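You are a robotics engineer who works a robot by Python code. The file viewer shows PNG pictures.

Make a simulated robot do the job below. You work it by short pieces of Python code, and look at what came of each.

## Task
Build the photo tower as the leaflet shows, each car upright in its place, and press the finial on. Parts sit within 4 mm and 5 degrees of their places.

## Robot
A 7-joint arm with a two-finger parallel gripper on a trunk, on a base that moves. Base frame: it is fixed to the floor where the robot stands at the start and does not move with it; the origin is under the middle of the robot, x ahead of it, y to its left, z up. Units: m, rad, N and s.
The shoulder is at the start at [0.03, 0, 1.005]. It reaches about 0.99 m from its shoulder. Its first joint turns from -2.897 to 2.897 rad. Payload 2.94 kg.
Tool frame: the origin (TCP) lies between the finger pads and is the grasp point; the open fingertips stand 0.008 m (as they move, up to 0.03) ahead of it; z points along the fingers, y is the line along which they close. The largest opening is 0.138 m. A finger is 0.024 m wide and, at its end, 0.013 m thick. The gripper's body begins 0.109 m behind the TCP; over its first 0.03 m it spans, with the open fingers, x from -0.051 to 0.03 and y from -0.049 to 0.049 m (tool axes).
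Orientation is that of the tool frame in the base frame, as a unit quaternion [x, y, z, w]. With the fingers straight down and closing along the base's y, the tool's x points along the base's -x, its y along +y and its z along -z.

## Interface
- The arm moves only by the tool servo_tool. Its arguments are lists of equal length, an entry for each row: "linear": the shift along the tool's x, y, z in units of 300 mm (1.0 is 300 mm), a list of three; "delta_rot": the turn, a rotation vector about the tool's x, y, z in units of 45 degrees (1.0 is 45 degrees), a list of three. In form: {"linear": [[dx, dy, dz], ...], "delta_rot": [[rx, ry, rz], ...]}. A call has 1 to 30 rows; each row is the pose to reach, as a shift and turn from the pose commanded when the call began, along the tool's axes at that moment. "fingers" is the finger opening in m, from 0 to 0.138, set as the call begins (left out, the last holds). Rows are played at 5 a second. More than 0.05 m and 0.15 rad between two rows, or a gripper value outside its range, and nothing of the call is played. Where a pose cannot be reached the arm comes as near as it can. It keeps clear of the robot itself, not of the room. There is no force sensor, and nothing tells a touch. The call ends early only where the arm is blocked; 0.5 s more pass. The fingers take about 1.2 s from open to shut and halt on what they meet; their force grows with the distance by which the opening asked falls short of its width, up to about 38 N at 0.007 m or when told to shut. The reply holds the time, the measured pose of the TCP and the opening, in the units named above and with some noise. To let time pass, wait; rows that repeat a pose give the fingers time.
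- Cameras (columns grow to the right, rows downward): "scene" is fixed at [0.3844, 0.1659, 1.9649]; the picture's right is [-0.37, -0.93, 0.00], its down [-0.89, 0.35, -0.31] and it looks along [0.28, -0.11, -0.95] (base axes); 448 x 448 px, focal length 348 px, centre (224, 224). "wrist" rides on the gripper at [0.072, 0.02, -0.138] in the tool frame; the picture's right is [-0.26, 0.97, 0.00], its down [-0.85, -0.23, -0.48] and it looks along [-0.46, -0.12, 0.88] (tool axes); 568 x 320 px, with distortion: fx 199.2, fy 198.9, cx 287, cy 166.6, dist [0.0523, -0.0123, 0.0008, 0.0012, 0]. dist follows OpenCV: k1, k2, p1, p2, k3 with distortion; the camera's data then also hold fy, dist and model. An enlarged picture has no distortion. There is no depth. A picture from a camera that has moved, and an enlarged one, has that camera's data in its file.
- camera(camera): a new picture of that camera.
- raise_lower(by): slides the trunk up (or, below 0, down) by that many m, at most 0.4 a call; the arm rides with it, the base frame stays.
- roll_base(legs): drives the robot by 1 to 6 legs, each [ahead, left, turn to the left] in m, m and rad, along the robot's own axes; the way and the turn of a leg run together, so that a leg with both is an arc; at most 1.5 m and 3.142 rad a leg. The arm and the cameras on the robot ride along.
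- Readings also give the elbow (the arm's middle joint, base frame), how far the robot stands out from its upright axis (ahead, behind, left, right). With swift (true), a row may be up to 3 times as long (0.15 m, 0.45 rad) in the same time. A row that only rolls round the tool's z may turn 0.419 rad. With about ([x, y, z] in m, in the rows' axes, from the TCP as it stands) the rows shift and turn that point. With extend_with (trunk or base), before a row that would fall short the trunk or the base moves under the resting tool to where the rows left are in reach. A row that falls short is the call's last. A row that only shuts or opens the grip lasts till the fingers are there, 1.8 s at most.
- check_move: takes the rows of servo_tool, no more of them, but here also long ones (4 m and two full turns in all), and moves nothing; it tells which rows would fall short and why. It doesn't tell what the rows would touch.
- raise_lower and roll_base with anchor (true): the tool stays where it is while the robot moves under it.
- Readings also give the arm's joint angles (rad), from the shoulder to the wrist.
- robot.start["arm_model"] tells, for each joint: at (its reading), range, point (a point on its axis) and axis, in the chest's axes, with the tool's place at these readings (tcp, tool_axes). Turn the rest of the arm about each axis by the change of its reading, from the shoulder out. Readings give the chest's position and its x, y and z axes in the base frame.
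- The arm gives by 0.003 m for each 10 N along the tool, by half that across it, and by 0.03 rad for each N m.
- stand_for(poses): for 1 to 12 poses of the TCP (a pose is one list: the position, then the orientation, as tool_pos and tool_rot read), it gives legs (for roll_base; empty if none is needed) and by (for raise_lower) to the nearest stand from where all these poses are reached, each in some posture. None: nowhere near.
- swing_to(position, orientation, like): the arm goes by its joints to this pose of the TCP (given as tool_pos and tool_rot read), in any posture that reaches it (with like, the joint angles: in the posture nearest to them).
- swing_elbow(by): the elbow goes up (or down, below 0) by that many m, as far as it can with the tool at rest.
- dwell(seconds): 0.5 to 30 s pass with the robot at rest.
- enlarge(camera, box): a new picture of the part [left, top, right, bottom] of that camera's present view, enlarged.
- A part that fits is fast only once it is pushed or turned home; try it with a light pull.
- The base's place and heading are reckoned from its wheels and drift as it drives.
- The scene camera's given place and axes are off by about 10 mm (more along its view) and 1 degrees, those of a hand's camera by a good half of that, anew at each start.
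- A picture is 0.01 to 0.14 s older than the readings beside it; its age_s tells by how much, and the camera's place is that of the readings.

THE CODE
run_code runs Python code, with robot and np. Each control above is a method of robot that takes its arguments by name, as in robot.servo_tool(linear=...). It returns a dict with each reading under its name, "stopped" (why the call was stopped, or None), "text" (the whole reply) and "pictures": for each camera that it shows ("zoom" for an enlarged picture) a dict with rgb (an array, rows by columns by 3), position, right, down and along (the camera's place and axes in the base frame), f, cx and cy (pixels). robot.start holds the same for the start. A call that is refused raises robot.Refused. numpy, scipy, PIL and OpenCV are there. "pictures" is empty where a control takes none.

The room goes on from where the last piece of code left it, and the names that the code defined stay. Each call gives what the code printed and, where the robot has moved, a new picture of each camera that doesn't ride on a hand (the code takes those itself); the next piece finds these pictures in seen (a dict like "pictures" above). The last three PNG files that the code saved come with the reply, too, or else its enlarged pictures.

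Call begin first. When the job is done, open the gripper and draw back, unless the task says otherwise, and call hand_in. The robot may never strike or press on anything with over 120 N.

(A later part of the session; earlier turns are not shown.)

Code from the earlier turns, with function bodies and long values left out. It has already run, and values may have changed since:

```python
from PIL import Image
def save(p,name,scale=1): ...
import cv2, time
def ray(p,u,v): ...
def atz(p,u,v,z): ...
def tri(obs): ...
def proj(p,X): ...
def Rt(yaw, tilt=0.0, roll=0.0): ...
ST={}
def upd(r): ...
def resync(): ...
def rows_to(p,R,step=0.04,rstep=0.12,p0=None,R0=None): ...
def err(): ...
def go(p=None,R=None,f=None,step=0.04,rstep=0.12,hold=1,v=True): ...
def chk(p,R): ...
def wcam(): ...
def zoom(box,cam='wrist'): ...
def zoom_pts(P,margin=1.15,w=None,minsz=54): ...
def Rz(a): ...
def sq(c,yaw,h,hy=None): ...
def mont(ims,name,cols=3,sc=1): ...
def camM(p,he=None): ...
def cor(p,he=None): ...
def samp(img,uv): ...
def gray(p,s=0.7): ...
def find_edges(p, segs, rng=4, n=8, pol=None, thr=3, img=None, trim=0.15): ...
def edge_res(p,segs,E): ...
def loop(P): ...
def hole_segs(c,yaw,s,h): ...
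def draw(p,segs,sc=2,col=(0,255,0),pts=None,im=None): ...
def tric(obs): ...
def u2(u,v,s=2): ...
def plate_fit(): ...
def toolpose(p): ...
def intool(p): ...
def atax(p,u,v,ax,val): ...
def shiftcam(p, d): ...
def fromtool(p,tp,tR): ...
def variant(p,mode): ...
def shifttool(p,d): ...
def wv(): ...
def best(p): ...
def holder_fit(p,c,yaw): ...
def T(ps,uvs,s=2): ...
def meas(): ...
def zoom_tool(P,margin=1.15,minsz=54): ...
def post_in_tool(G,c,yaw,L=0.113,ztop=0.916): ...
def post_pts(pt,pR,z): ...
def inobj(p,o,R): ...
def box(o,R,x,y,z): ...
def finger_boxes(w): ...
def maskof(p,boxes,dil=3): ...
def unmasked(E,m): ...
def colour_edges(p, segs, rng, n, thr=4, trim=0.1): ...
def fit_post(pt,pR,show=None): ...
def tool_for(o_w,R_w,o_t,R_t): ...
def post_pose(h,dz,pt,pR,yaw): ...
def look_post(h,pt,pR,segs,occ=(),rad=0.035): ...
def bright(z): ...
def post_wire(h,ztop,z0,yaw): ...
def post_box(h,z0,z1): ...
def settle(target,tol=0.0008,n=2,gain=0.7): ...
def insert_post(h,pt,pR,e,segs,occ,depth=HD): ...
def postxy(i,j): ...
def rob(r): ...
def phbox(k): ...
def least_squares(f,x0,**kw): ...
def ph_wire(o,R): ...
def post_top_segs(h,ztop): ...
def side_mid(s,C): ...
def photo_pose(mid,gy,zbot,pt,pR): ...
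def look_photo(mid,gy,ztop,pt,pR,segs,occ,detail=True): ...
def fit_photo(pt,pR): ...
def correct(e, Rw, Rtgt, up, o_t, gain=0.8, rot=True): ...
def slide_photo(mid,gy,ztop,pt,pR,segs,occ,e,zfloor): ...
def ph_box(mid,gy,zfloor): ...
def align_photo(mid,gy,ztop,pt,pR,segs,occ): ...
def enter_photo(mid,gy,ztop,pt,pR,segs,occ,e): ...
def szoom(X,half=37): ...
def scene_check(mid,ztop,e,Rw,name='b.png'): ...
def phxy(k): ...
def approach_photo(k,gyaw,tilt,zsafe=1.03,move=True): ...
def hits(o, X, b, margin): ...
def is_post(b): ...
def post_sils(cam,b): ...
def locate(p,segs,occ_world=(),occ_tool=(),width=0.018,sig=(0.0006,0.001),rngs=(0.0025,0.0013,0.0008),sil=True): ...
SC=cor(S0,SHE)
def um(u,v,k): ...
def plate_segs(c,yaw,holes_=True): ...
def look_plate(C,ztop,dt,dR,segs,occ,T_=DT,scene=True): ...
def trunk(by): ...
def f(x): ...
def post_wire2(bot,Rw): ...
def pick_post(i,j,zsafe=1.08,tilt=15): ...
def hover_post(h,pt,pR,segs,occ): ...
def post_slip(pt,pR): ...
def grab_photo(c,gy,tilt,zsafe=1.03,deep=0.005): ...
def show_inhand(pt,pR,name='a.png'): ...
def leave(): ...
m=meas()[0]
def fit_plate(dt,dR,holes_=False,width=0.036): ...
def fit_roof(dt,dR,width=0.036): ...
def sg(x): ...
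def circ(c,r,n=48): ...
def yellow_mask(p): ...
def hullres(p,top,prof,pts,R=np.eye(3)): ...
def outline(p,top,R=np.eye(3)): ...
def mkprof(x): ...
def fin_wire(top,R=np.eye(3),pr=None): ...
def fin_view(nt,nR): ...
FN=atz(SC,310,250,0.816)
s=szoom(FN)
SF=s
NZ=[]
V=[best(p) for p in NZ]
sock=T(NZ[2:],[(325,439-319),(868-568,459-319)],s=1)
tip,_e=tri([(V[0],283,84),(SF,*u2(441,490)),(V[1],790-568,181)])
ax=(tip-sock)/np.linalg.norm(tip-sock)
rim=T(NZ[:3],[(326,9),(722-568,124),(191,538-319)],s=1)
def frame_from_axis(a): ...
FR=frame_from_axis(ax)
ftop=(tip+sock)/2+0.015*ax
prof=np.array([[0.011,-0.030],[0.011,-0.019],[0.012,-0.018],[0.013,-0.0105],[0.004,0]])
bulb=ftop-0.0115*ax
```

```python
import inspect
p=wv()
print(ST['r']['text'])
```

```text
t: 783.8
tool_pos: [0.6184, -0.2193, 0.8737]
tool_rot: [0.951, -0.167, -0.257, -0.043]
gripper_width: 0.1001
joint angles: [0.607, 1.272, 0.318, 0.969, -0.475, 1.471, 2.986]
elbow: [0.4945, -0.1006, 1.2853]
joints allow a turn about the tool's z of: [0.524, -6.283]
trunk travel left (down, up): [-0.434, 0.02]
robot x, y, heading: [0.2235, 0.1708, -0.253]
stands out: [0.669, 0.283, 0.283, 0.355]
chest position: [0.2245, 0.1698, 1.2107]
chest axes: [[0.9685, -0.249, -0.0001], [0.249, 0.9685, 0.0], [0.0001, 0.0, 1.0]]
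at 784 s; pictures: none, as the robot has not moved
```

```python
w=wv()
cam=best(w)
im=draw(cam,fin_wire(ftop,FR),sc=2)
Image.fromarray(im).save('a.png')
z=zoom_pts(np.array([tip,sock,bulb+[0.03,0.03,0],bulb-[0.03,0.03,0]]),1.2)
mont([z['rgb'],draw(best(z),fin_wire(ftop,FR),sc=1)],'b.png',2,1.4)
s=robot.camera(camera='scene')['pictures']['scene']
save(s,'c.png',2)
print(tip,sock,bulb,ax,ftop,FR)
```

```text
[ 0.5212 -0.1835  0.8196] [ 0.547  -0.1982  0.8178] [ 0.5311 -0.1891  0.8189] [-0.8662  0.4957  0.0625] [ 0.5211 -0.1834  0.8196] [[ 0.0542  0.4967 -0.8662]
 [-0.031   0.8679  0.4957]
 [ 0.998  -0.      0.0625]]
at 784 s; pictures: a.png, b.png, c.png
```

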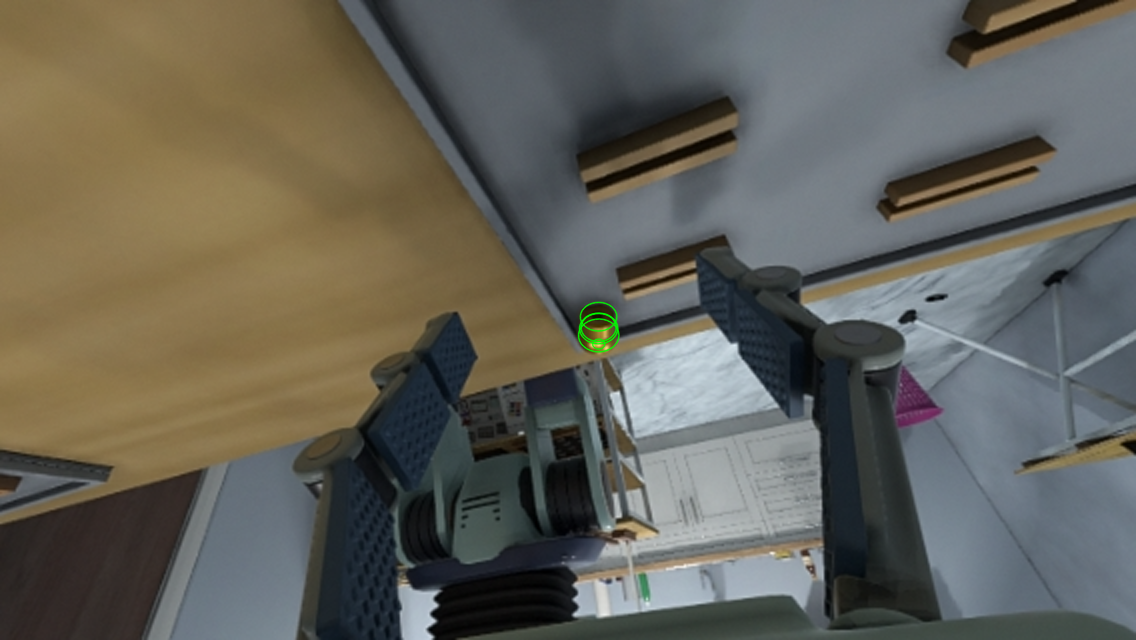

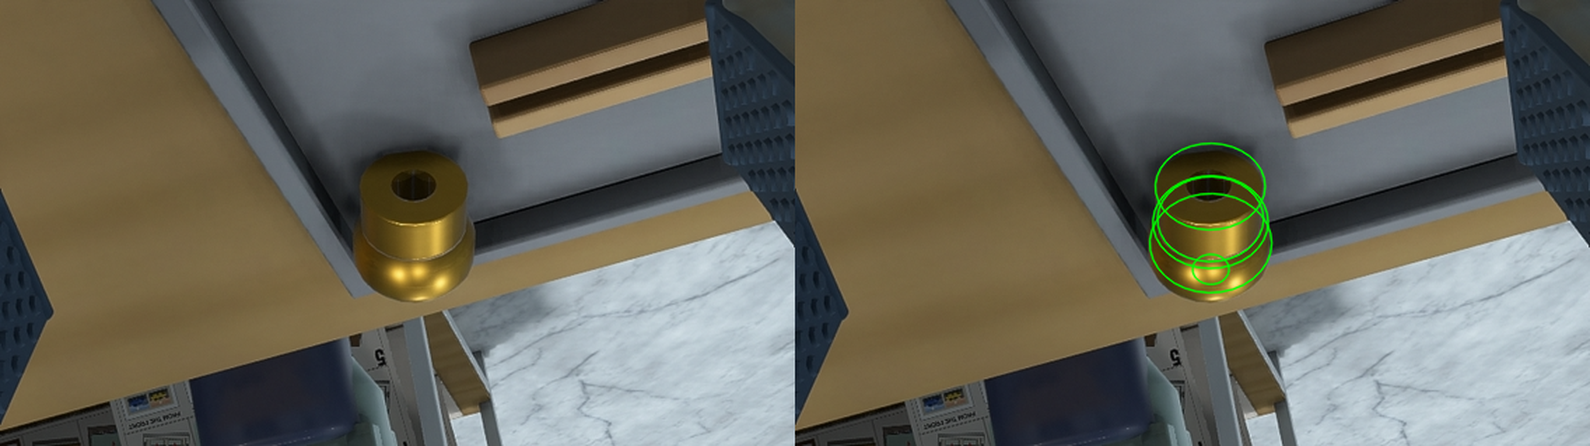

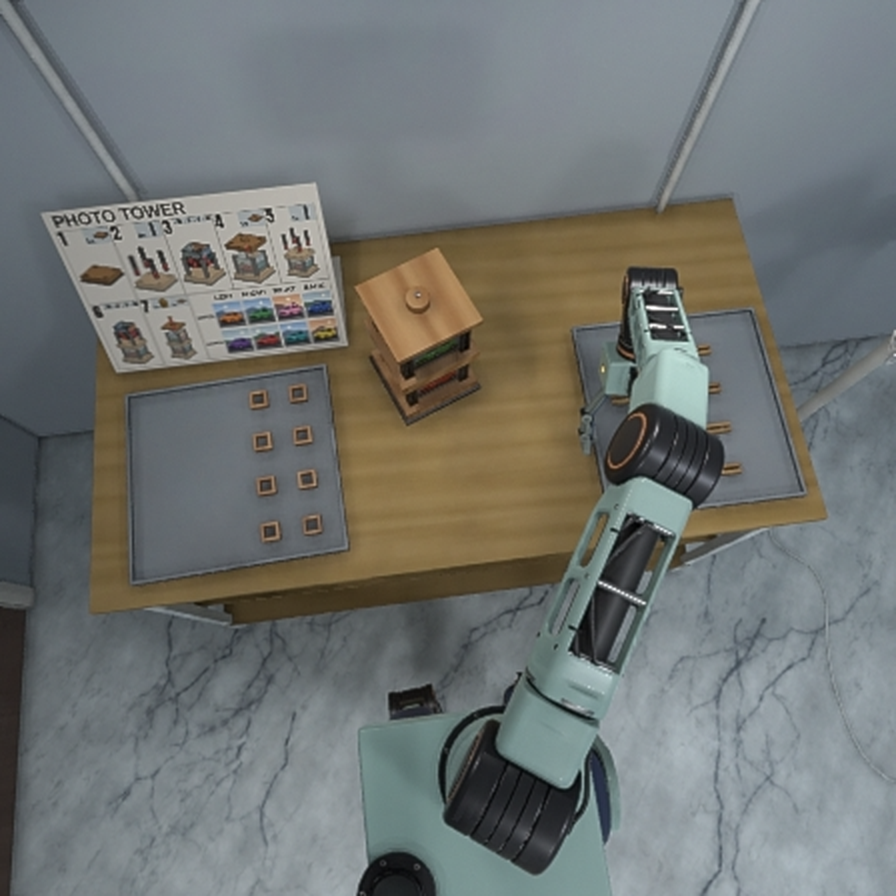

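```python
ok=go([0.618,-0.219,0.96],Rt(-200,30))
for yw,tl in [(-160,15),(-110,5),(-70,0),(-30,0)]:
    print(chk([0.58,-0.2,0.97],Rt(yw,tl)))
    if ok: ok=go([0.58,-0.2,0.97],Rt(yw,tl),f=0.045)
print(chk([bulb[0],bulb[1],0.845],Rt(-30,0)))
if ok: ok=go([bulb[0],bulb[1],0.89],Rt(-30,0))
print(meas())
z=zoom_pts(np.array([tip,sock,bulb+[0.03,0.03,0],bulb-[0.03,0.03,0]]),1.3)
mont([z['rgb'],draw(best(z),fin_wire(ftop,FR),sc=1)],'b.png',2,1.2)
```

```text
at [ 0.6181 -0.2181  0.9632] err mm [0.1 0.9 3.2] deg [-0.09  0.29 -0.12] w 0.1001 q [0.583, 1.096, 0.248, 1.037, -0.377, 1.55, 2.943] cz 1.215
every row is in reach
at [ 0.5794 -0.199   0.9742] err mm [-0.6  1.   4.2] deg [-0.33  0.35  0.01] w 0.0451 q [0.749, 0.726, 0.398, 1.712, -0.602, 0.986, 2.515] cz 1.2127
every row is in reach
at [ 0.5791 -0.1996  0.9734] err mm [-0.9  0.4  3.4] deg [-0.21  0.31  0.01] w 0.0451 q [1.03, 0.684, 0.632, 1.874, -0.696, 0.777, 1.674] cz 1.2127
every row is in reach
at [ 0.5797 -0.199   0.9731] err mm [-0.3  1.   3.1] deg [-0.25  0.04  0.11] w 0.0451 q [1.203, 0.787, 0.829, 1.833, -0.757, 0.871, 0.97] cz 1.2129
every row is in reach
at [ 0.5797 -0.1993  0.9732] err mm [-0.3  0.7  3.2] deg [-0.33  0.09 -0.13] w 0.0451 q [1.29, 0.867, 0.972, 1.834, -0.895, 0.948, 0.37] cz 1.213
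every row is in reach
at [ 0.532  -0.1885  0.8946] err mm [0.9 0.6 4.6] deg [-0.33  0.09 -0.13] w 0.0451 q [1.306, 0.927, 0.827, 1.977, -1.058, 0.747, 0.461] cz 1.2131
(array([ 0.5308, -0.1885,  0.8944]), array([[-0.8641,  0.5034,  0.0005],
       [ 0.5034,  0.8641, -0.0039],
       [-0.0024, -0.0031, -1.    ]]))
at 793 s; pictures: scene, b.png
```

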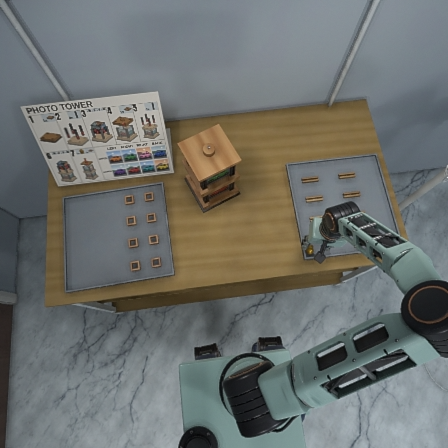

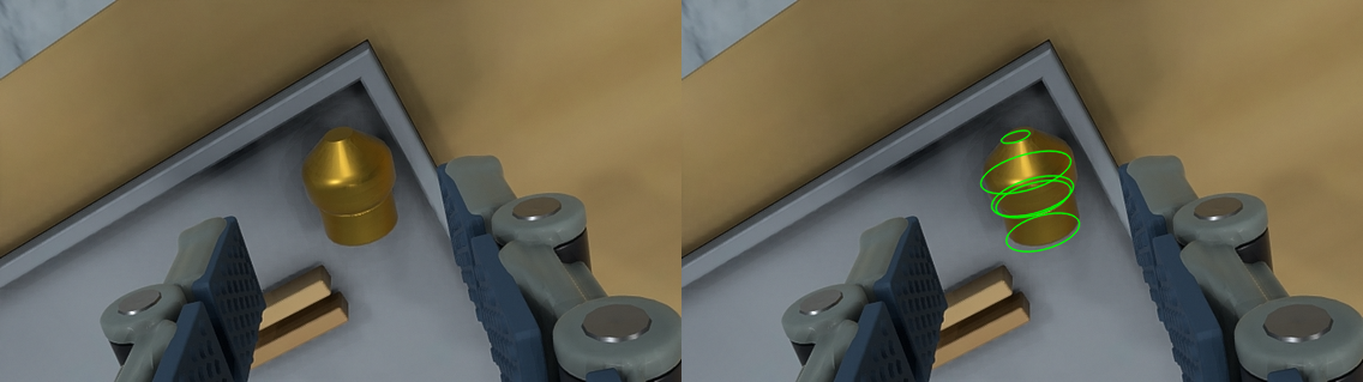

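```python
ST['cp']=ST['cp']+np.array([-0.0003,0.0006,0.0040])
def fin_sil(cam,top,axv,pr=None,n=72):
    pr=prof if pr is None else pr
    Rr=frame_from_axis(axv/np.linalg.norm(axv))
    rings=[top+circ([0,0,z],r,n)@Rr.T for r,z in pr]
    parts=[np.vstack(rings[:2]),np.vstack(rings[2:])]
    H=[]
    for P in parts:
        uv=proj(cam,P).astype(np.float32); idx=cv2.convexHull(uv,returnPoints=False)[:,0]; H.append(proj(cam,P)[idx])
    return H
def sdist(H,pts):
    # signed distance (outside +) to the union of hulls
    out=[]
    for h in H:
        a=h; b=np.roll(h,-1,0); d=b-a; L=np.linalg.norm(d,axis=1); k=L>1e-9; a=a[k]; d=d[k]; L=L[k]
        nrm=np.stack([d[:,1],-d[:,0]],1)/L[:,None]
        if ((a-h.mean(0))*nrm).sum(1).mean()<0: nrm=-nrm
        out.append((((pts[:,None,:]-a[None])*nrm[None]).sum(2)).max(1))
    return np.min(out,0)
from scipy.ndimage import map_coordinates, gaussian_filter
def gold(p):
    im=p['rgb'].astype(float); return gaussian_filter((im[...,0]-im[...,2])/(im.sum(2)+60)*3,0.7)
def fin_edges(p,cam,top,axv,rng,thr=0.06):
    H=fin_sil(cam,top,axv); g=gold(p); E=[]
    for i,h in enumerate(H):
        hh=np.vstack([h,h[:1]]); s=np.r_[0,np.cumsum(np.linalg.norm(np.diff(hh,axis=0),axis=1))]
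        t=np.linspace(0,s[-1],70,endpoint=False); P=np.stack([np.interp(t,s,hh[:,k]) for k in (0,1)],1)
        d=np.roll(P,-1,0)-np.roll(P,1,0); nr=np.stack([d[:,1],-d[:,0]],1); nr/=np.linalg.norm(nr,axis=1)[:,None]
        if ((P-P.mean(0))*nr).sum(1).mean()<0: nr=-nr
        keep=sdist([H[1-i]],P)>1.0
        for q,n_ in zip(P[keep],nr[keep]):
            u=np.arange(-rng-2,rng+2.01,0.25); X=q+u[:,None]*n_
            if X.min()<1 or X[:,0].max()>g.shape[1]-2 or X[:,1].max()>g.shape[0]-2: continue
            v=map_coordinates(g,[X[:,1],X[:,0]],order=1); dv=v[:-8]-v[8:]; k=dv.argmax()
            if dv[k]>thr and 0<k<len(dv)-1 and v[min(k+14,len(v)-1)]<0.12: E.append(q+u[k+4]*n_)
    return np.array(E)
def fin_fit(pics,cams,top,axv,sp=(0.003,0.003,0.003),sa=0.1,rngs=(0.003,0.0015,0.001),piv=0.0105):
    axv=axv/np.linalg.norm(axv); Fr=frame_from_axis(axv); c0=top-piv*axv
    def mk(x):
        a=axv+Fr[:,0]*x[3]+Fr[:,1]*x[4]; a/=np.linalg.norm(a); return c0+x[:3]+piv*a,a
    x=np.zeros(5); ppm=[c['f']/np.linalg.norm(top-c['position']) for c in cams]
    for rg in rngs:
        Es=[fin_edges(p,c,*mk(x),max(2,rg*k)) for p,c,k in zip(pics,cams,ppm)]
        f=lambda x:np.r_[np.concatenate([rob(sdist(fin_sil(c,*mk(x)),E)/k/0.0003)*min(1,np.sqrt(15/len(E))) for c,E,k in zip(cams,Es,ppm) if len(E)]),x[:3]/np.array(sp),x[3:]/sa]
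        x=least_squares(f,x,x_scale=[1e-3]*3+[0.03]*2,diff_step=None).x
    t_,a_=mk(x)
    rms=[np.std(sdist(fin_sil(c,t_,a_),E))/k*1000 for c,E,k in zip(cams,Es,ppm) if len(E)]
    return t_,a_,Es,rms
def fin_draw(p,cam,top,axv,E=None,sc=2):
    im=cv2.resize(p['rgb'],None,fx=sc,fy=sc,interpolation=cv2.INTER_CUBIC).copy()
    for h in fin_sil(cam,top,axv): cv2.polylines(im,[(((h+0.5)*sc-0.5)*16).astype(np.int32)],True,(0,255,0),1,cv2.LINE_AA,4)
    if E is not None:
        for q in E: cv2.circle(im,tuple((((q+0.5)*sc-0.5)*16).astype(int).tolist()),20,(255,0,0),-1,cv2.LINE_AA,4)
    return im
def fin_zoom(top,axv,m=1.25):
    Fr=frame_from_axis(axv); return zoom_pts(top+np.r_[sq([0,0,-0.03],0,0.014),sq([0,0,0],0,0.014)]@Fr.T,m)
za=fin_zoom(ftop,ax)
go([bulb[0],bulb[1],0.868],Rt(-30,0))
zb=fin_zoom(ftop,ax)
t_,a_,Es,rms=fin_fit([za,zb],[best(za),best(zb)],ftop,ax,sp=(0.003,0.003,0.0007))
print(t_,a_,rms,'bulb',t_-0.0105*a_,np.degrees(np.arctan2(-a_[1],-a_[0])))
mont([fin_draw(p,best(p),t_,a_,E,1) for p,E in zip([za,zb],Es)],'b.png',2,1.2)
```

```text
at [ 0.5314 -0.1894  0.8687] err mm [ 0.3 -0.3  0.7] deg [-0.33  0.09 -0.13] w 0.0451 q [1.279, 0.983, 0.787, 1.958, -1.119, 0.719, 0.499] cz 1.2144
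[ 0.5209 -0.1818  0.8215] [-0.8267  0.5083  0.2414] [np.float64(0.3070981026455455), np.float64(0.2872989965718213)] bulb [ 0.5296 -0.1871  0.819 ] -31.585464893929235
at 794 s; pictures: scene, b.png
```

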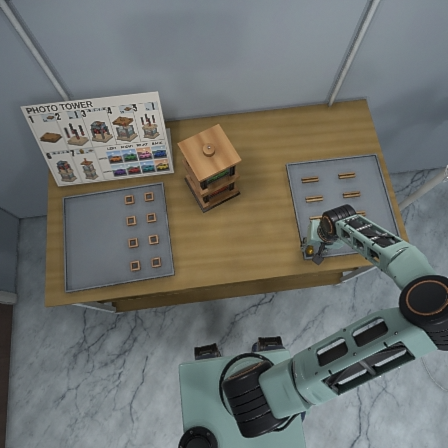

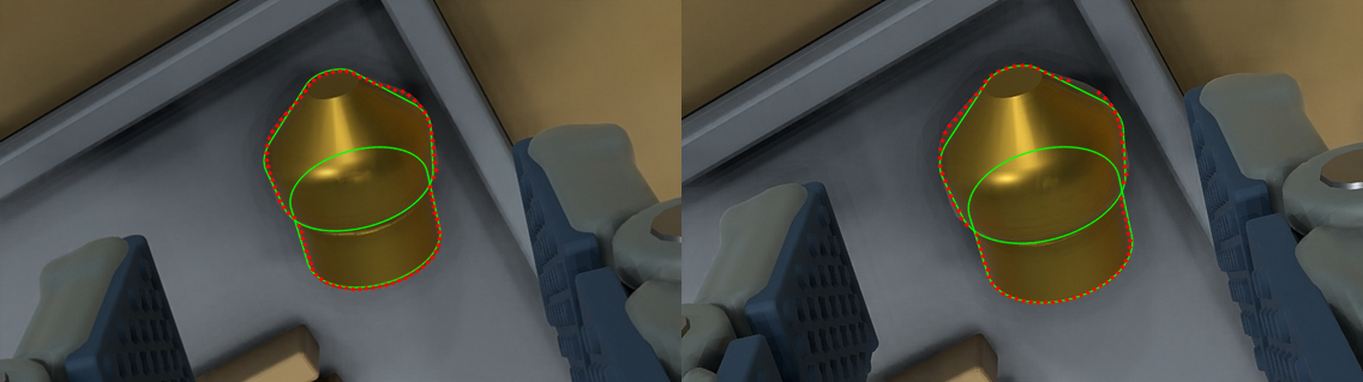

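```python
bulb=np.array([0.5300,-0.1876,0.8189]); hd=-31.0
inc=np.radians(5.5); ax=np.array([-np.cos(np.radians(hd))*np.cos(inc),-np.sin(np.radians(hd))*np.cos(inc),np.sin(inc)]); ftop=bulb+0.0105*ax
Rg=Rt(hd,0); pg=np.r_[bulb[:2],0.8450]-Rg[:,1]*0.0006-Rg[:,0]*0.001
go(pg+[0,0,0.012],Rg,f=0.036,hold=3)
print(settle(pg+[0,0,0.012]))
go(ST['cp']-[0,0,0.012],step=0.004,hold=2)
print(meas()[0]-pg)
zc=zoom_pts(np.array([bulb+[0.025,0.025,0],bulb-[0.025,0.025,0],bulb+[0.025,-0.025,0],bulb-[0.025,-0.025,0]]),1.0)
mont([zc['rgb'],fin_draw(zc,best(zc),ftop,ax,None,1)],'b.png',2,1.2)
```

```text
at [ 0.5295 -0.1887  0.8563] err mm [-1.  -0.1 -0.7] deg [-0.3   0.2  -0.21] w 0.0363 q [1.262, 1.0, 0.757, 1.955, -1.138, 0.696, 0.532] cz 1.2144
[ 0.0001 -0.0008 -0.0001]
at [ 0.5292 -0.1899  0.8429] err mm [-2.7 -1.6 -2.4] deg [-0.3   0.2  -0.21] w 0.0363 q [1.243, 1.021, 0.733, 1.944, -1.157, 0.677, 0.546] cz 1.2144
[-0.001  -0.0011 -0.0012]
at 797 s; pictures: scene, b.png
```

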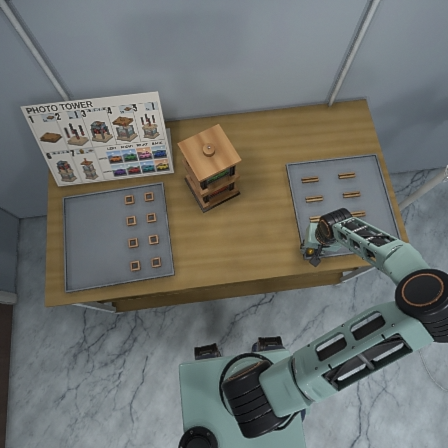

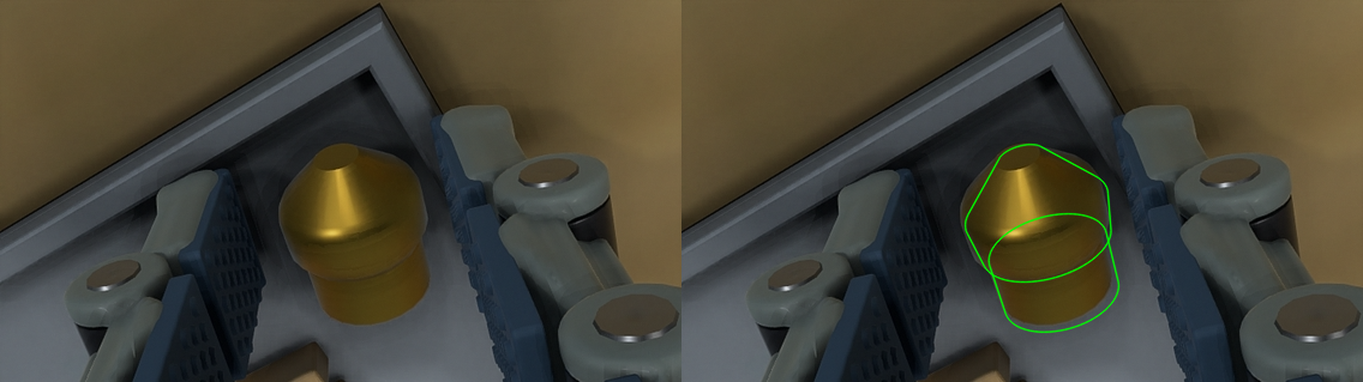

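```python
go(ST['cp']+[0.0003,0.0008,0.0006],f=0.030,hold=3)
go(f=0.022,hold=5)
z1=zoom_tool(np.array([[0.02,0.025,0.025],[-0.025,-0.025,0.025],[0.02,-0.025,0.025],[-0.025,0.025,0.025]]),1.0)
go(ST['cp']+[0,0,0.004],step=0.002,hold=2)
z2=zoom_tool(np.array([[0.02,0.025,0.025],[-0.025,-0.025,0.025],[0.02,-0.025,0.025],[-0.025,0.025,0.025]]),1.0)
mont([z1,z2],'b.png',2,1.2)
```

```text
at [ 0.5303 -0.1884  0.8437] err mm [-1.9 -0.9 -2.2] deg [-0.3   0.2  -0.21] w 0.0305 q [1.241, 1.021, 0.731, 1.946, -1.159, 0.675, 0.55] cz 1.2144
at [ 0.5303 -0.1885  0.8436] err mm [-1.9 -1.  -2.3] deg [-0.3   0.2  -0.21] w 0.0259 q [1.241, 1.021, 0.731, 1.946, -1.159, 0.677, 0.55] cz 1.2144
at [ 0.5295 -0.1893  0.8509] err mm [-2.7 -1.8  1. ] deg [-0.3   0.2  -0.21] w 0.0259 q [1.248, 1.011, 0.74, 1.95, -1.145, 0.682, 0.538] cz 1.2144
at 801 s; pictures: scene, b.png
```

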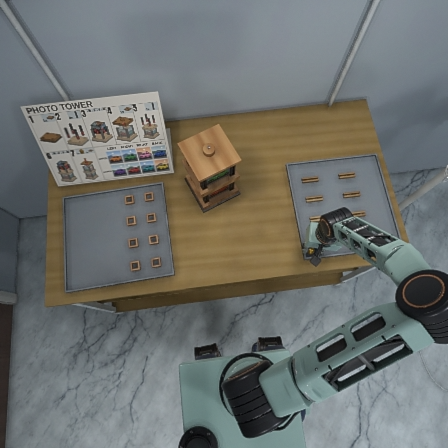

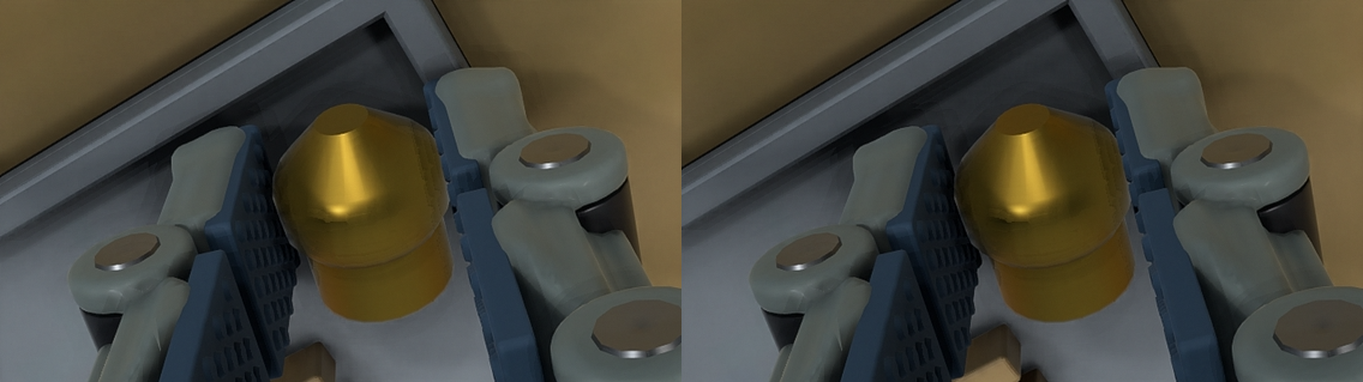

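```python
VIEW=np.array([[0.02,0.025,0.025],[-0.025,-0.025,0.025],[0.02,-0.025,0.025],[-0.025,0.025,0.025]])
def wd(): return ST['r']['gripper_width']
go(ST['cp']+[0.003,-0.002,0.009],step=0.003,hold=1)
z3=zoom_tool(VIEW,1.0)
pA=ST['cp'].copy(); pB=np.array([0.574,-0.322,pA[2]]); ims=[z3]
print(chk(pB,Rt(33,0)), chk([0.565,-0.33,0.835],Rt(33,45)), chk([0.58,-0.32,0.835],Rt(33,-45)))
for t in (0.33,0.66,1.0):
    if wd()<0.0245: print('LOST'); break
    go(pA+(pB-pA)*t,Rt(-31+64*t,0),step=0.008,rstep=0.06)
z4=zoom_tool(VIEW,1.0); w=wv()
mont([z3,z4],'b.png',2,1.2); save(w,'a.png',2)
```

```text
at [ 0.5333 -0.1909  0.8585] err mm [-1.9 -1.4 -0.4] deg [-0.19  0.17 -0.21] w 0.0259 q [1.251, 0.997, 0.756, 1.944, -1.121, 0.7, 0.522] cz 1.2144
every row is in reach every row is in reach every row is in reach
at [ 0.5465 -0.2347  0.8577] err mm [-1.5 -1.5 -1.2] deg [-0.06  0.58  0.01] w 0.0259 q [1.29, 1.096, 0.829, 1.778, -1.117, 0.829, 0.042] cz 1.2129
at [ 0.5596 -0.2774  0.8562] err mm [-1.2 -0.4 -2.7] deg [-0.15  0.33 -0.22] w 0.0259 q [1.306, 1.196, 0.894, 1.611, -1.134, 0.935, -0.419] cz 1.2146
at [ 0.5732 -0.3221  0.8584] err mm [-0.8 -0.1 -0.5] deg [-0.14  0.08 -0.01] w 0.0259 q [1.288, 1.288, 0.951, 1.41, -1.141, 1.042, -0.913] cz 1.2126
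at 807 s; pictures: scene, b.png, a.png
```

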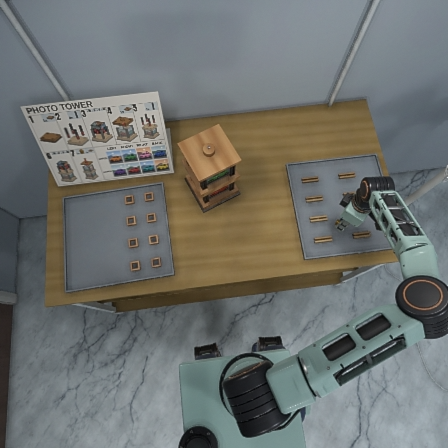

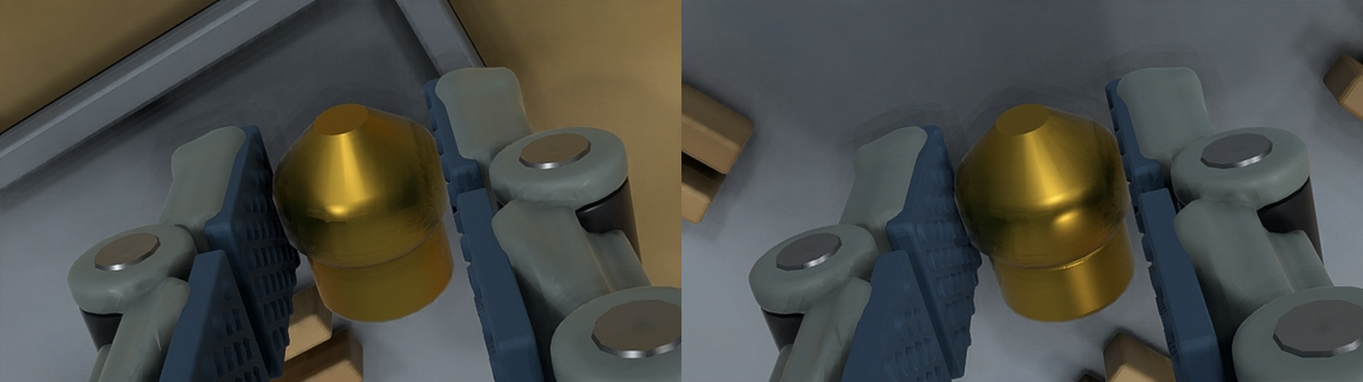

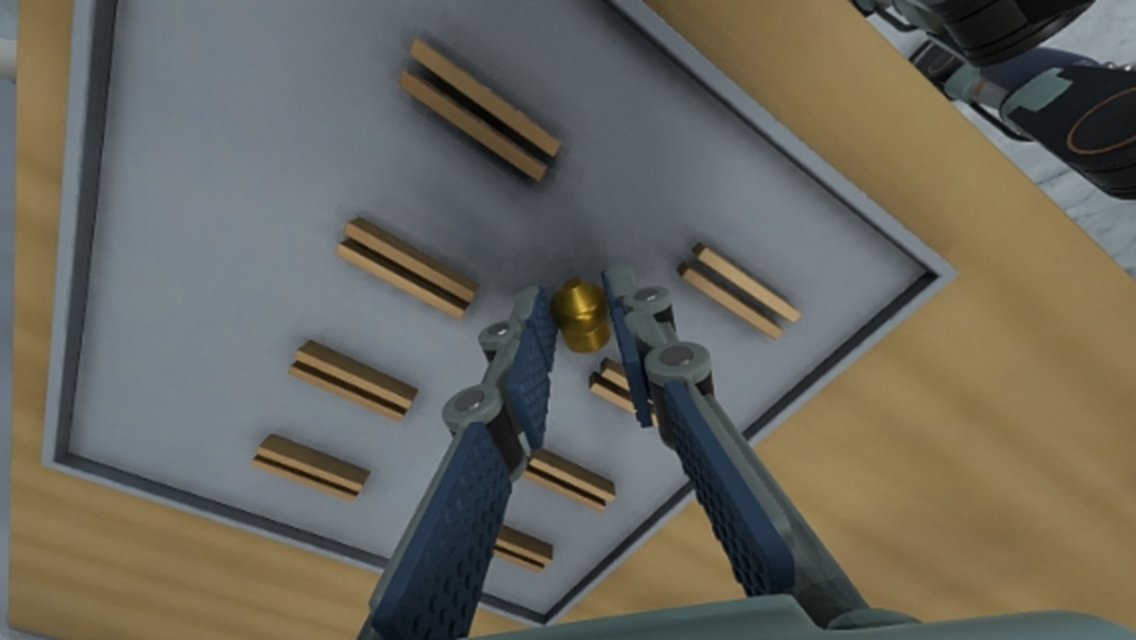

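```python
cam=best(w)
ends=np.array([atz(cam,np.array(u)/2,0.815) for u in [(540,180),(558,150),(462,315),(478,288),(680,268),(698,245),(590,382),(605,365)]])
print(ends, ends.mean(0))
C0=ends.mean(0)
Rg=Rt(33,0)
go(np.r_[C0[:2],ST['cp'][2]],Rg,step=0.005)
m=meas()[0]; print(m)
for k in range(6):
    dz=m[2]-0.8437
    if dz<0.0006: break
    go(ST['cp']-[0,0,min(0.006,dz*0.8+0.0002)],step=0.003,hold=1,v=False); m=meas()[0]; print(m,ST['cp'],wd())
z5=zoom_tool(VIEW,1.0)
mont([z4,z5],'b.png',2,1.2)
```

```text
Traceback (most recent call last):
  File "code116", line 3, in <module>
    ends=np.array([atz(cam,np.array(u)/2,0.815) for u in [(540,180),(558,150),(462,315),(478,288),(680,268),(698,245),(590,382),(605,365)]])
                   ~~~^^^^^^^^^^^^^^^^^^^^^^^^^
TypeError: atz() missing 1 required positional argument: 'z'
at 807 s; pictures: none, as the robot has not moved
```

```python
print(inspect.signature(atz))
cam=best(w)
ends=np.array([atz(cam,u[0]/2,u[1]/2,0.815) for u in [(540,180),(558,150),(462,315),(478,288),(680,268),(698,245),(590,382),(605,365)]])
print(ends, ends.mean(0))
C0=ends.mean(0)
assert np.linalg.norm(C0[:2]-[0.572,-0.325])<0.02
Rg=Rt(33,0)
go(np.r_[C0[:2],ST['cp'][2]],Rg,step=0.005)
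m=meas()[0]; print(m)
for k in range(6):
    dz=m[2]-0.8437
    if dz<0.0006: break
    go(ST['cp']-[0,0,min(0.006,dz*0.8+0.0002)],step=0.003,hold=1,v=False); m=meas()[0]; print(m,ST['cp'],wd())
z5=zoom_tool(VIEW,1.0)
mont([z4,z5],'b.png',2,1.2)
```

```text
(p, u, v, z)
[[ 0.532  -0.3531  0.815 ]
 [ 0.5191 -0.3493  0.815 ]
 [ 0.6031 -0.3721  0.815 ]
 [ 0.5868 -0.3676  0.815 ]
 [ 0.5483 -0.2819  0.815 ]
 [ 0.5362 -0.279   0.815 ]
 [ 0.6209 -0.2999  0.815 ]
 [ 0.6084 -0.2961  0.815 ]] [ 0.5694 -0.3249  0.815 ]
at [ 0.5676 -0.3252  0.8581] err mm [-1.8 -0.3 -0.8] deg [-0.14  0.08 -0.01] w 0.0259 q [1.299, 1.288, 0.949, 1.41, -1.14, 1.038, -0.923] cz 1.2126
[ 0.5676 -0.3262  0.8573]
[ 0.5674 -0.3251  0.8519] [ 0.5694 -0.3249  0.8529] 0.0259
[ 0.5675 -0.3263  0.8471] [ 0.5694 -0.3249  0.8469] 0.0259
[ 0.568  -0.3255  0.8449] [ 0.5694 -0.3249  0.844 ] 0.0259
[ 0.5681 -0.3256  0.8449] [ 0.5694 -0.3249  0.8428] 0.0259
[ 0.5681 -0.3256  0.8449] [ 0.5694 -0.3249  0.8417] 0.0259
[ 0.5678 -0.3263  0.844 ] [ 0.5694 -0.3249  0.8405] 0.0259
at 812 s; pictures: scene, b.png
```

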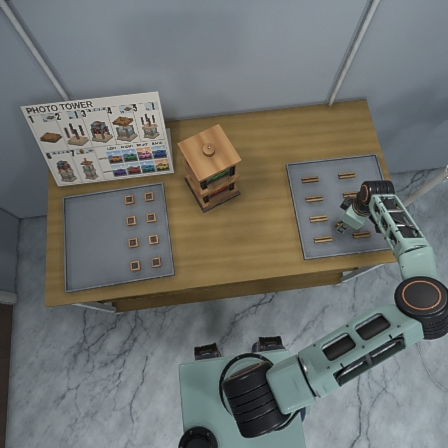

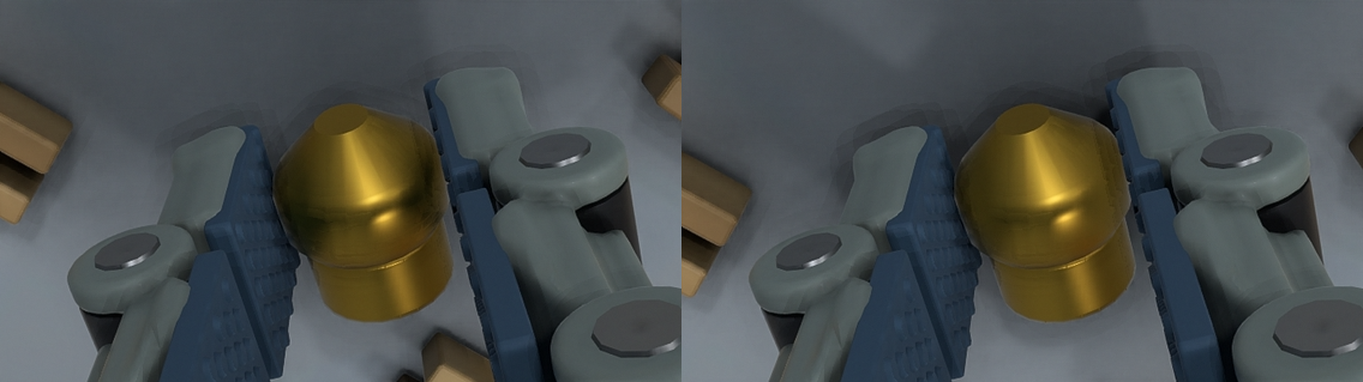

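```python
go([0.5694,-0.3249,0.8445],step=0.003,hold=1)
go(f=0.033,hold=5)
z6=zoom_tool(VIEW,1.0)
m,Rm=meas()
bulb=m+Rm@np.array([0.002,0.0006,0.026]); print(bulb)
hd=33; ax=np.array([-np.cos(np.radians(hd))*np.cos(inc),-np.sin(np.radians(hd))*np.cos(inc),np.sin(inc)]); ftop=bulb+0.0105*ax
ims=[z6]; pics=[z6]
for tl in (14,28,42):
    R=Rt(33,tl); o=np.array([0.003,0.0006,0.026]); 
    go(bulb-R@o+[0.001,0.0005,0.0],R,step=0.004,rstep=0.06)
    pics.append(fin_zoom(ftop,ax,1.3))
cams=[best(p) for p in pics]
t_,a_,Es,rms=fin_fit(pics,cams,ftop,ax,sp=(0.003,0.003,0.003))
print(t_,a_,rms,'bulb',t_-0.0105*a_,np.degrees(np.arctan2(-a_[1],-a_[0])),np.degrees(np.arcsin(a_[2])))
mont([fin_draw(p,c,t_,a_,E,1) for p,c,E in zip(pics,cams,Es)],'b.png',2,1.2)
```

```text
at [ 0.5687 -0.3255  0.8442] err mm [-0.7 -0.6 -0.3] deg [-0.17  0.19 -0.01] w 0.0259 q [1.288, 1.306, 0.929, 1.401, -1.147, 1.019, -0.922] cz 1.2141
at [ 0.5686 -0.3255  0.8443] err mm [-0.8 -0.6 -0.2] deg [-0.28  0.15 -0.01] w 0.0328 q [1.29, 1.306, 0.929, 1.401, -1.147, 1.018, -0.922] cz 1.2143
[ 0.5658 -0.327   0.8182]
at [ 0.5621 -0.3285  0.8452] err mm [-2.2  0.3  1.1] deg [-0.44  0.45 -0.02] w 0.0328 q [1.452, 1.4, 1.052, 1.375, -1.035, 0.993, -1.138] cz 1.211
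at [ 0.5562 -0.333   0.8431] err mm [-2.9 -0.8  0.5] deg [-0.3  -0.1  -0.02] w 0.0328 q [1.571, 1.539, 1.161, 1.281, -0.897, 1.037, -1.389] cz 1.211
at [ 0.5531 -0.3368  0.8394] err mm [-1.3 -1.6 -0.1] deg [-0.2   0.27  0.06] w 0.0328 q [1.623, 1.693, 1.255, 1.124, -0.763, 1.152, -1.614] cz 1.211
[ 0.5577 -0.333   0.8217] [-0.8028 -0.5619  0.1994] [np.float64(0.4748560727324887), np.float64(0.528883087273277), np.float64(0.5483349142429101), np.float64(0.521664036364023)] bulb [ 0.5662 -0.3271  0.8196] 34.985744186940686 11.503686755907635
at 819 s; pictures: scene, b.png
```

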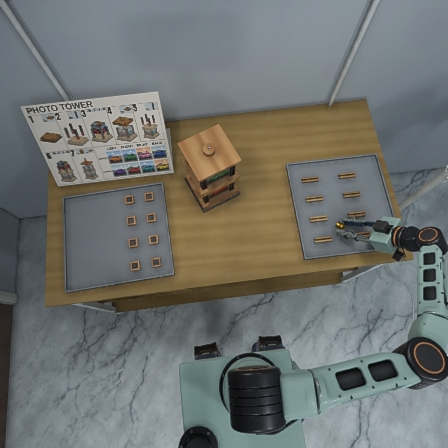

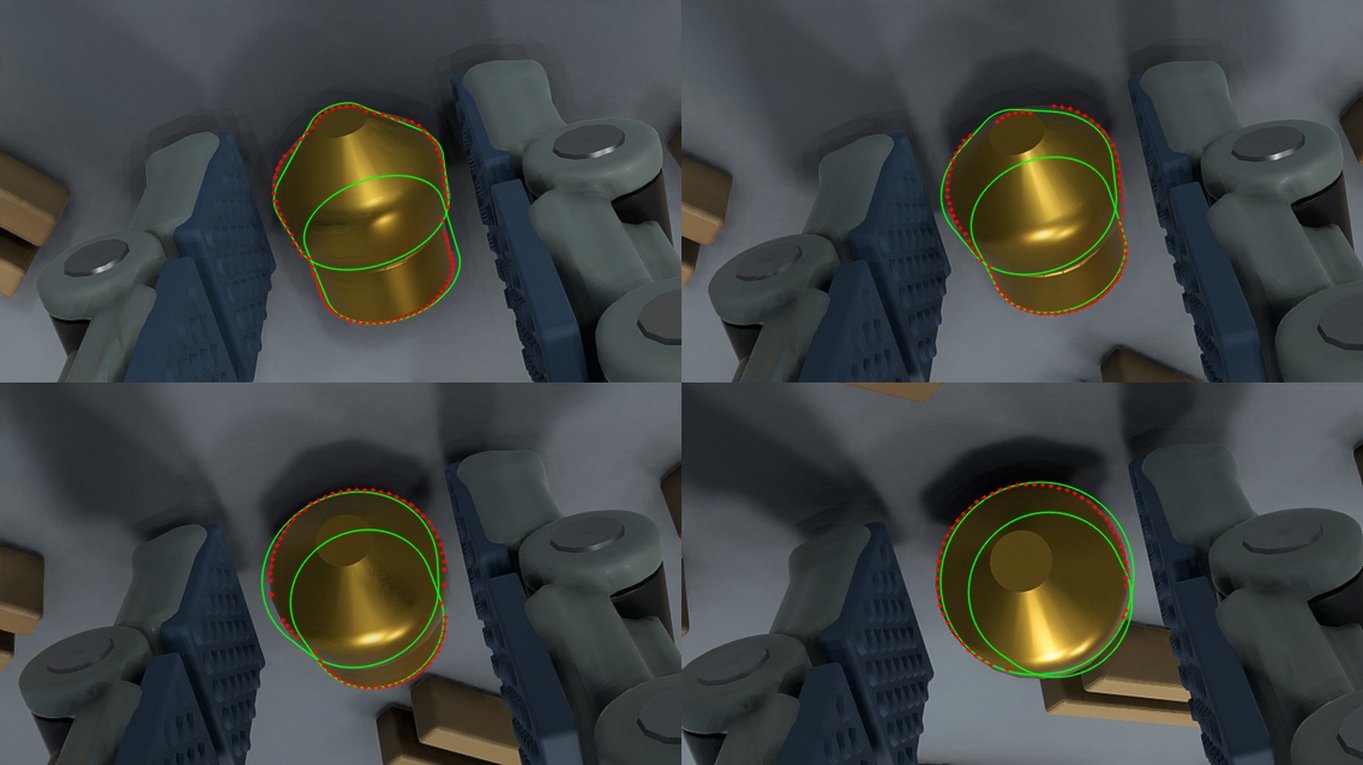

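```python
R=Rt(33,42); bulb=np.array([0.5662,-0.3272,0.8190])
tg=bulb-R@np.array([0.0030,0.0006,0.0228]); print(tg)
m=meas()[0]; print(m)
go(ST['cp']+(tg-m),R,step=0.002,hold=2); m=meas()[0]; print(m-tg)
z7=zoom_tool(VIEW,1.0)
go(f=0.022,hold=6)
z8=zoom_tool(VIEW,1.0)
go(ST['cp']+[0,0,0.006],step=0.002,hold=2)
z9=zoom_tool(VIEW,1.0)
mont([z7,z8,z9],'b.png',2,1.2)
```

```text
[ 0.5556 -0.3348  0.838 ]
[ 0.5532 -0.3374  0.8389]
at [ 0.5545 -0.3336  0.8383] err mm [-2.3 -0.9 -0.3] deg [-0.2   0.27  0.06] w 0.0328 q [1.625, 1.689, 1.25, 1.138, -0.764, 1.14, -1.607] cz 1.211
[-0.0009  0.001   0.0006]
at [ 0.5546 -0.3334  0.8383] err mm [-2.2 -0.7 -0.3] deg [-0.23  0.37  0.07] w 0.026 q [1.623, 1.689, 1.25, 1.138, -0.764, 1.141, -1.607] cz 1.211
at [ 0.5553 -0.333   0.8443] err mm [-1.5 -0.3 -0.3] deg [-0.23  0.37  0.07] w 0.026 q [1.627, 1.681, 1.251, 1.147, -0.761, 1.141, -1.6] cz 1.211
at 823 s; pictures: scene, b.png
```

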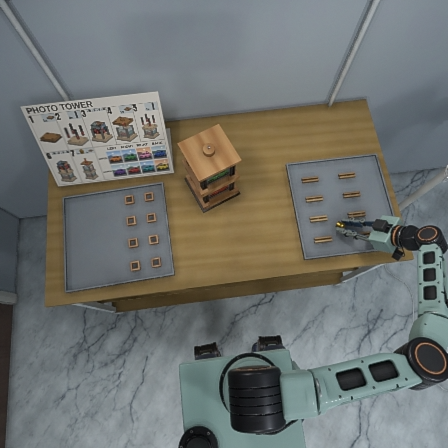

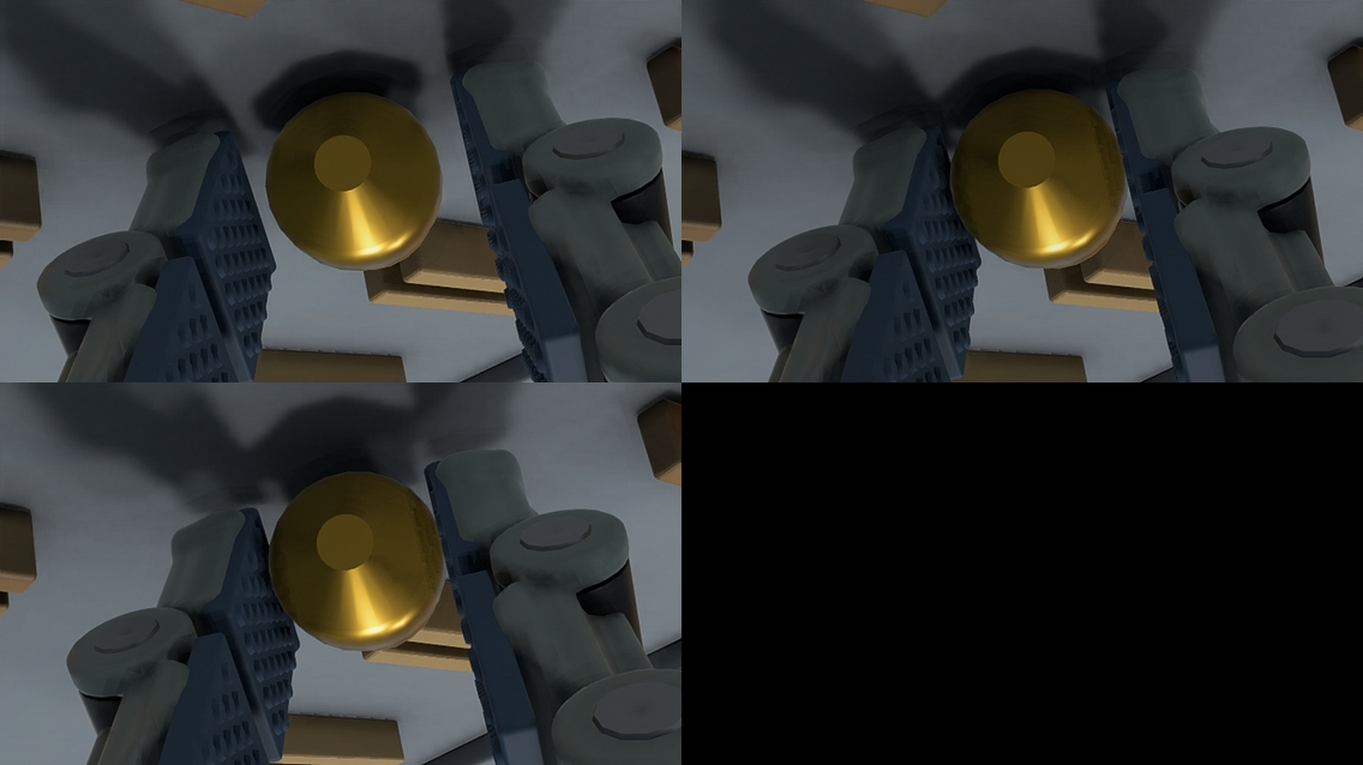

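```python
def top_disc(p,cam,top,axv,rng=0.002):
    # fit the flat top's rim
    g=gaussian_filter(p['rgb'].astype(float),(0.8,0.8,0)); Fr=frame_from_axis(axv)
    uv=proj(cam,top+circ([0,0,0],0.004,48)@Fr.T); c=uv.mean(0); ppm=cam['f']/np.linalg.norm(top-cam['position']); best_=None
    G=np.sqrt(sum(np.gradient(g[...,k],axis=a)**2 for k in range(3) for a in (0,1))); G=np.minimum(G,3.0)
    for s in (0.9,0.95,1.0,1.05,1.1):
        for dx in np.arange(-rng*ppm,rng*ppm,0.5):
            for dy in np.arange(-rng*ppm,rng*ppm,0.5):
                q=c+(uv-c)*s+[dx,dy]; q2=c+(uv-c)*s*0.8+[dx,dy]
                v=map_coordinates(G,[q[:,1],q[:,0]],order=1).mean()-map_coordinates(G,[q2[:,1],q2[:,0]],order=1).mean()
                if best_ is None or v>best_[0]: best_=(v,s,dx,dy)
    return c+best_[2:],best_[1],c+(uv-c)*best_[1]+best_[2:]
R=Rt(33,42); a0=R.T@ax; b0=np.array([0.003,0.0006,0.0228])
ct=intool(z9)
t_,a_,Es,rms=fin_fit([z9],[ct],b0+0.0105*a0,a0,sp=(0.003,0.0005,0.003),sa=0.02)
bt=t_-0.0105*a_; print('bulb in tool',bt,a_,rms)
c,s,q=top_disc(z9,ct,t_,a_,0.003); print(c,s)
im=fin_draw(z9,ct,t_,a_,np.vstack([Es[0],q]),2); Image.fromarray(im).save('b.png')
def ray(cam,uv):
    d=cam['along']+cam['right']*(uv[0]-cam['cx'])/cam['f']+cam['down']*(uv[1]-cam['cy'])/cam['f']; return d/np.linalg.norm(d)
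for L in (0.0105,0.012):
    d=ray(ct,c); o=ct['position']; k=(bt-o)@d; h=np.linalg.norm(bt-o-k*d); P=o+(k-np.sqrt(L*L-h*h))*d; a2=(P-bt)/L
    print(L,a2,np.degrees(np.arctan2(a2[0],-a2[2])),np.degrees(np.arcsin(a2[1])))
print(a0,np.degrees(np.arctan2(a0[0],-a0[2])))
```

```text
bulb in tool [0.0027 0.0002 0.0238] [ 0.6783 -0.0092 -0.7347] [np.float64(0.34488768721543206)]
[286.8461 133.0029] 1.0
0.0105 [ 0.5776  0.0053 -0.8163] 35.28449069480675 0.3043663039755133
0.012 [ 0.554   0.0174 -0.8323] 33.64609811326365 0.9973965191072912
[ 0.6756  0.     -0.7373] 42.5
at 823 s; pictures: b.png
```

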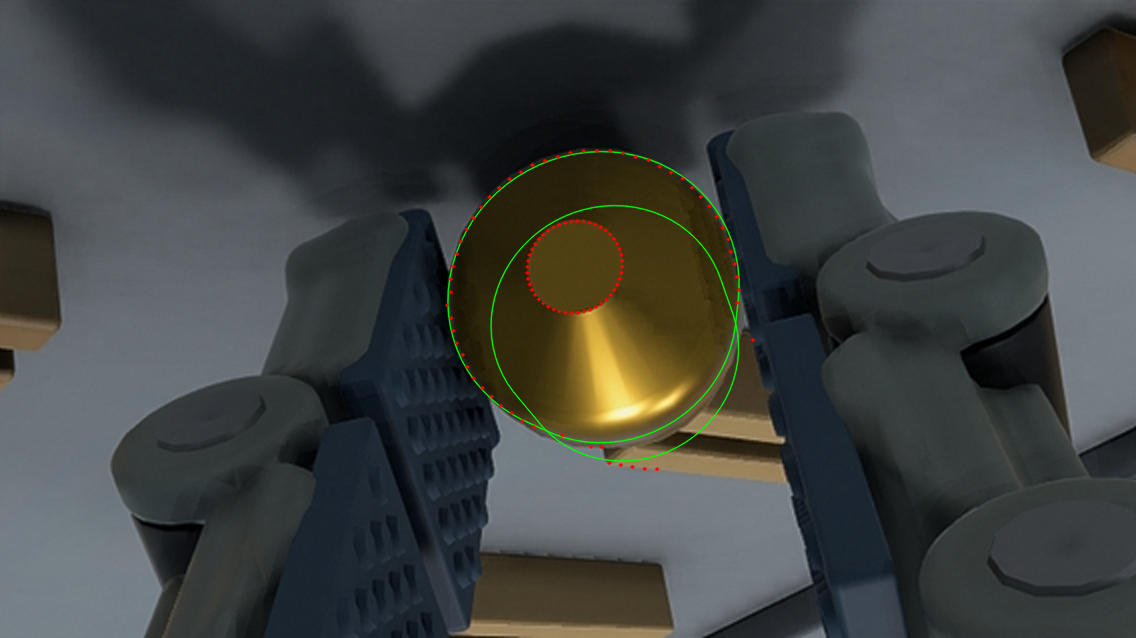

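```python
bt=np.array([0.0027,0.0003,0.0238]); at_=np.array([np.sin(np.radians(35.5)),0.005,-np.cos(np.radians(35.5))])
Bc=np.array([0.5694,-0.3249,0.836])
R=Rt(33,42); go(Bc-R@bt,R,step=0.004)
for tl in (28,14,0,-12,-24,-35.5):
    if wd()<0.0245: print('LOST'); break
    R=Rt(33,tl)
    if not go(Bc-R@bt,R,step=0.005,rstep=0.06,hold=1): break
z10=zoom_tool(VIEW,1.0); m,Rm=meas(); print(m+Rm@bt,Rm@at_)
zs=szoom(Bc,0.06)
mont([z9,z10],'b.png',2,1.2); save(zs,'a.png',1.5)
```

```text
at [ 0.557  -0.3328  0.8561] err mm [-0.9 -0.1  0.6] deg [-0.23  0.37  0.07] w 0.026 q [1.63, 1.662, 1.257, 1.159, -0.752, 1.147, -1.588] cz 1.211
at [ 0.5597 -0.3312  0.8569] err mm [-2.5 -1.3 -1.4] deg [-0.22  0.41  0.04] w 0.026 q [1.571, 1.518, 1.169, 1.299, -0.895, 1.047, -1.365] cz 1.2147
at [ 0.5654 -0.3274  0.8602] err mm [-1.5 -0.5  0.5] deg [-0.21  0.16 -0.23] w 0.026 q [1.463, 1.391, 1.077, 1.384, -1.038, 1.014, -1.127] cz 1.2157
at [ 0.57   -0.3235  0.8587] err mm [-1.8  0.2 -1.1] deg [-0.13  0.44 -0.23] w 0.026 q [1.292, 1.293, 0.951, 1.403, -1.141, 1.051, -0.92] cz 1.2157
at [ 0.5727 -0.3218  0.8583] err mm [-3.2 -0.8 -0.4] deg [-0.24  0.25 -0.06] w 0.026 q [1.136, 1.255, 0.848, 1.389, -1.22, 1.121, -0.77] cz 1.2157
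at [ 0.5784 -0.3182  0.856 ] err mm [-1.4  0.3 -0.6] deg [ 0.15  0.23 -0.15] w 0.026 q [0.969, 1.269, 0.75, 1.316, -1.272, 1.241, -0.668] cz 1.2157
at [ 0.5821 -0.3165  0.8523] err mm [-0.9 -0.1 -1.5] deg [-0.12  0.43  0.17] w 0.026 q [0.82, 1.319, 0.668, 1.223, -1.326, 1.379, -0.606] cz 1.2129
[ 0.5678 -0.3255  0.8347] [0.0045 0.0067 1.    ]
at 832 s; pictures: scene, b.png, a.png
```

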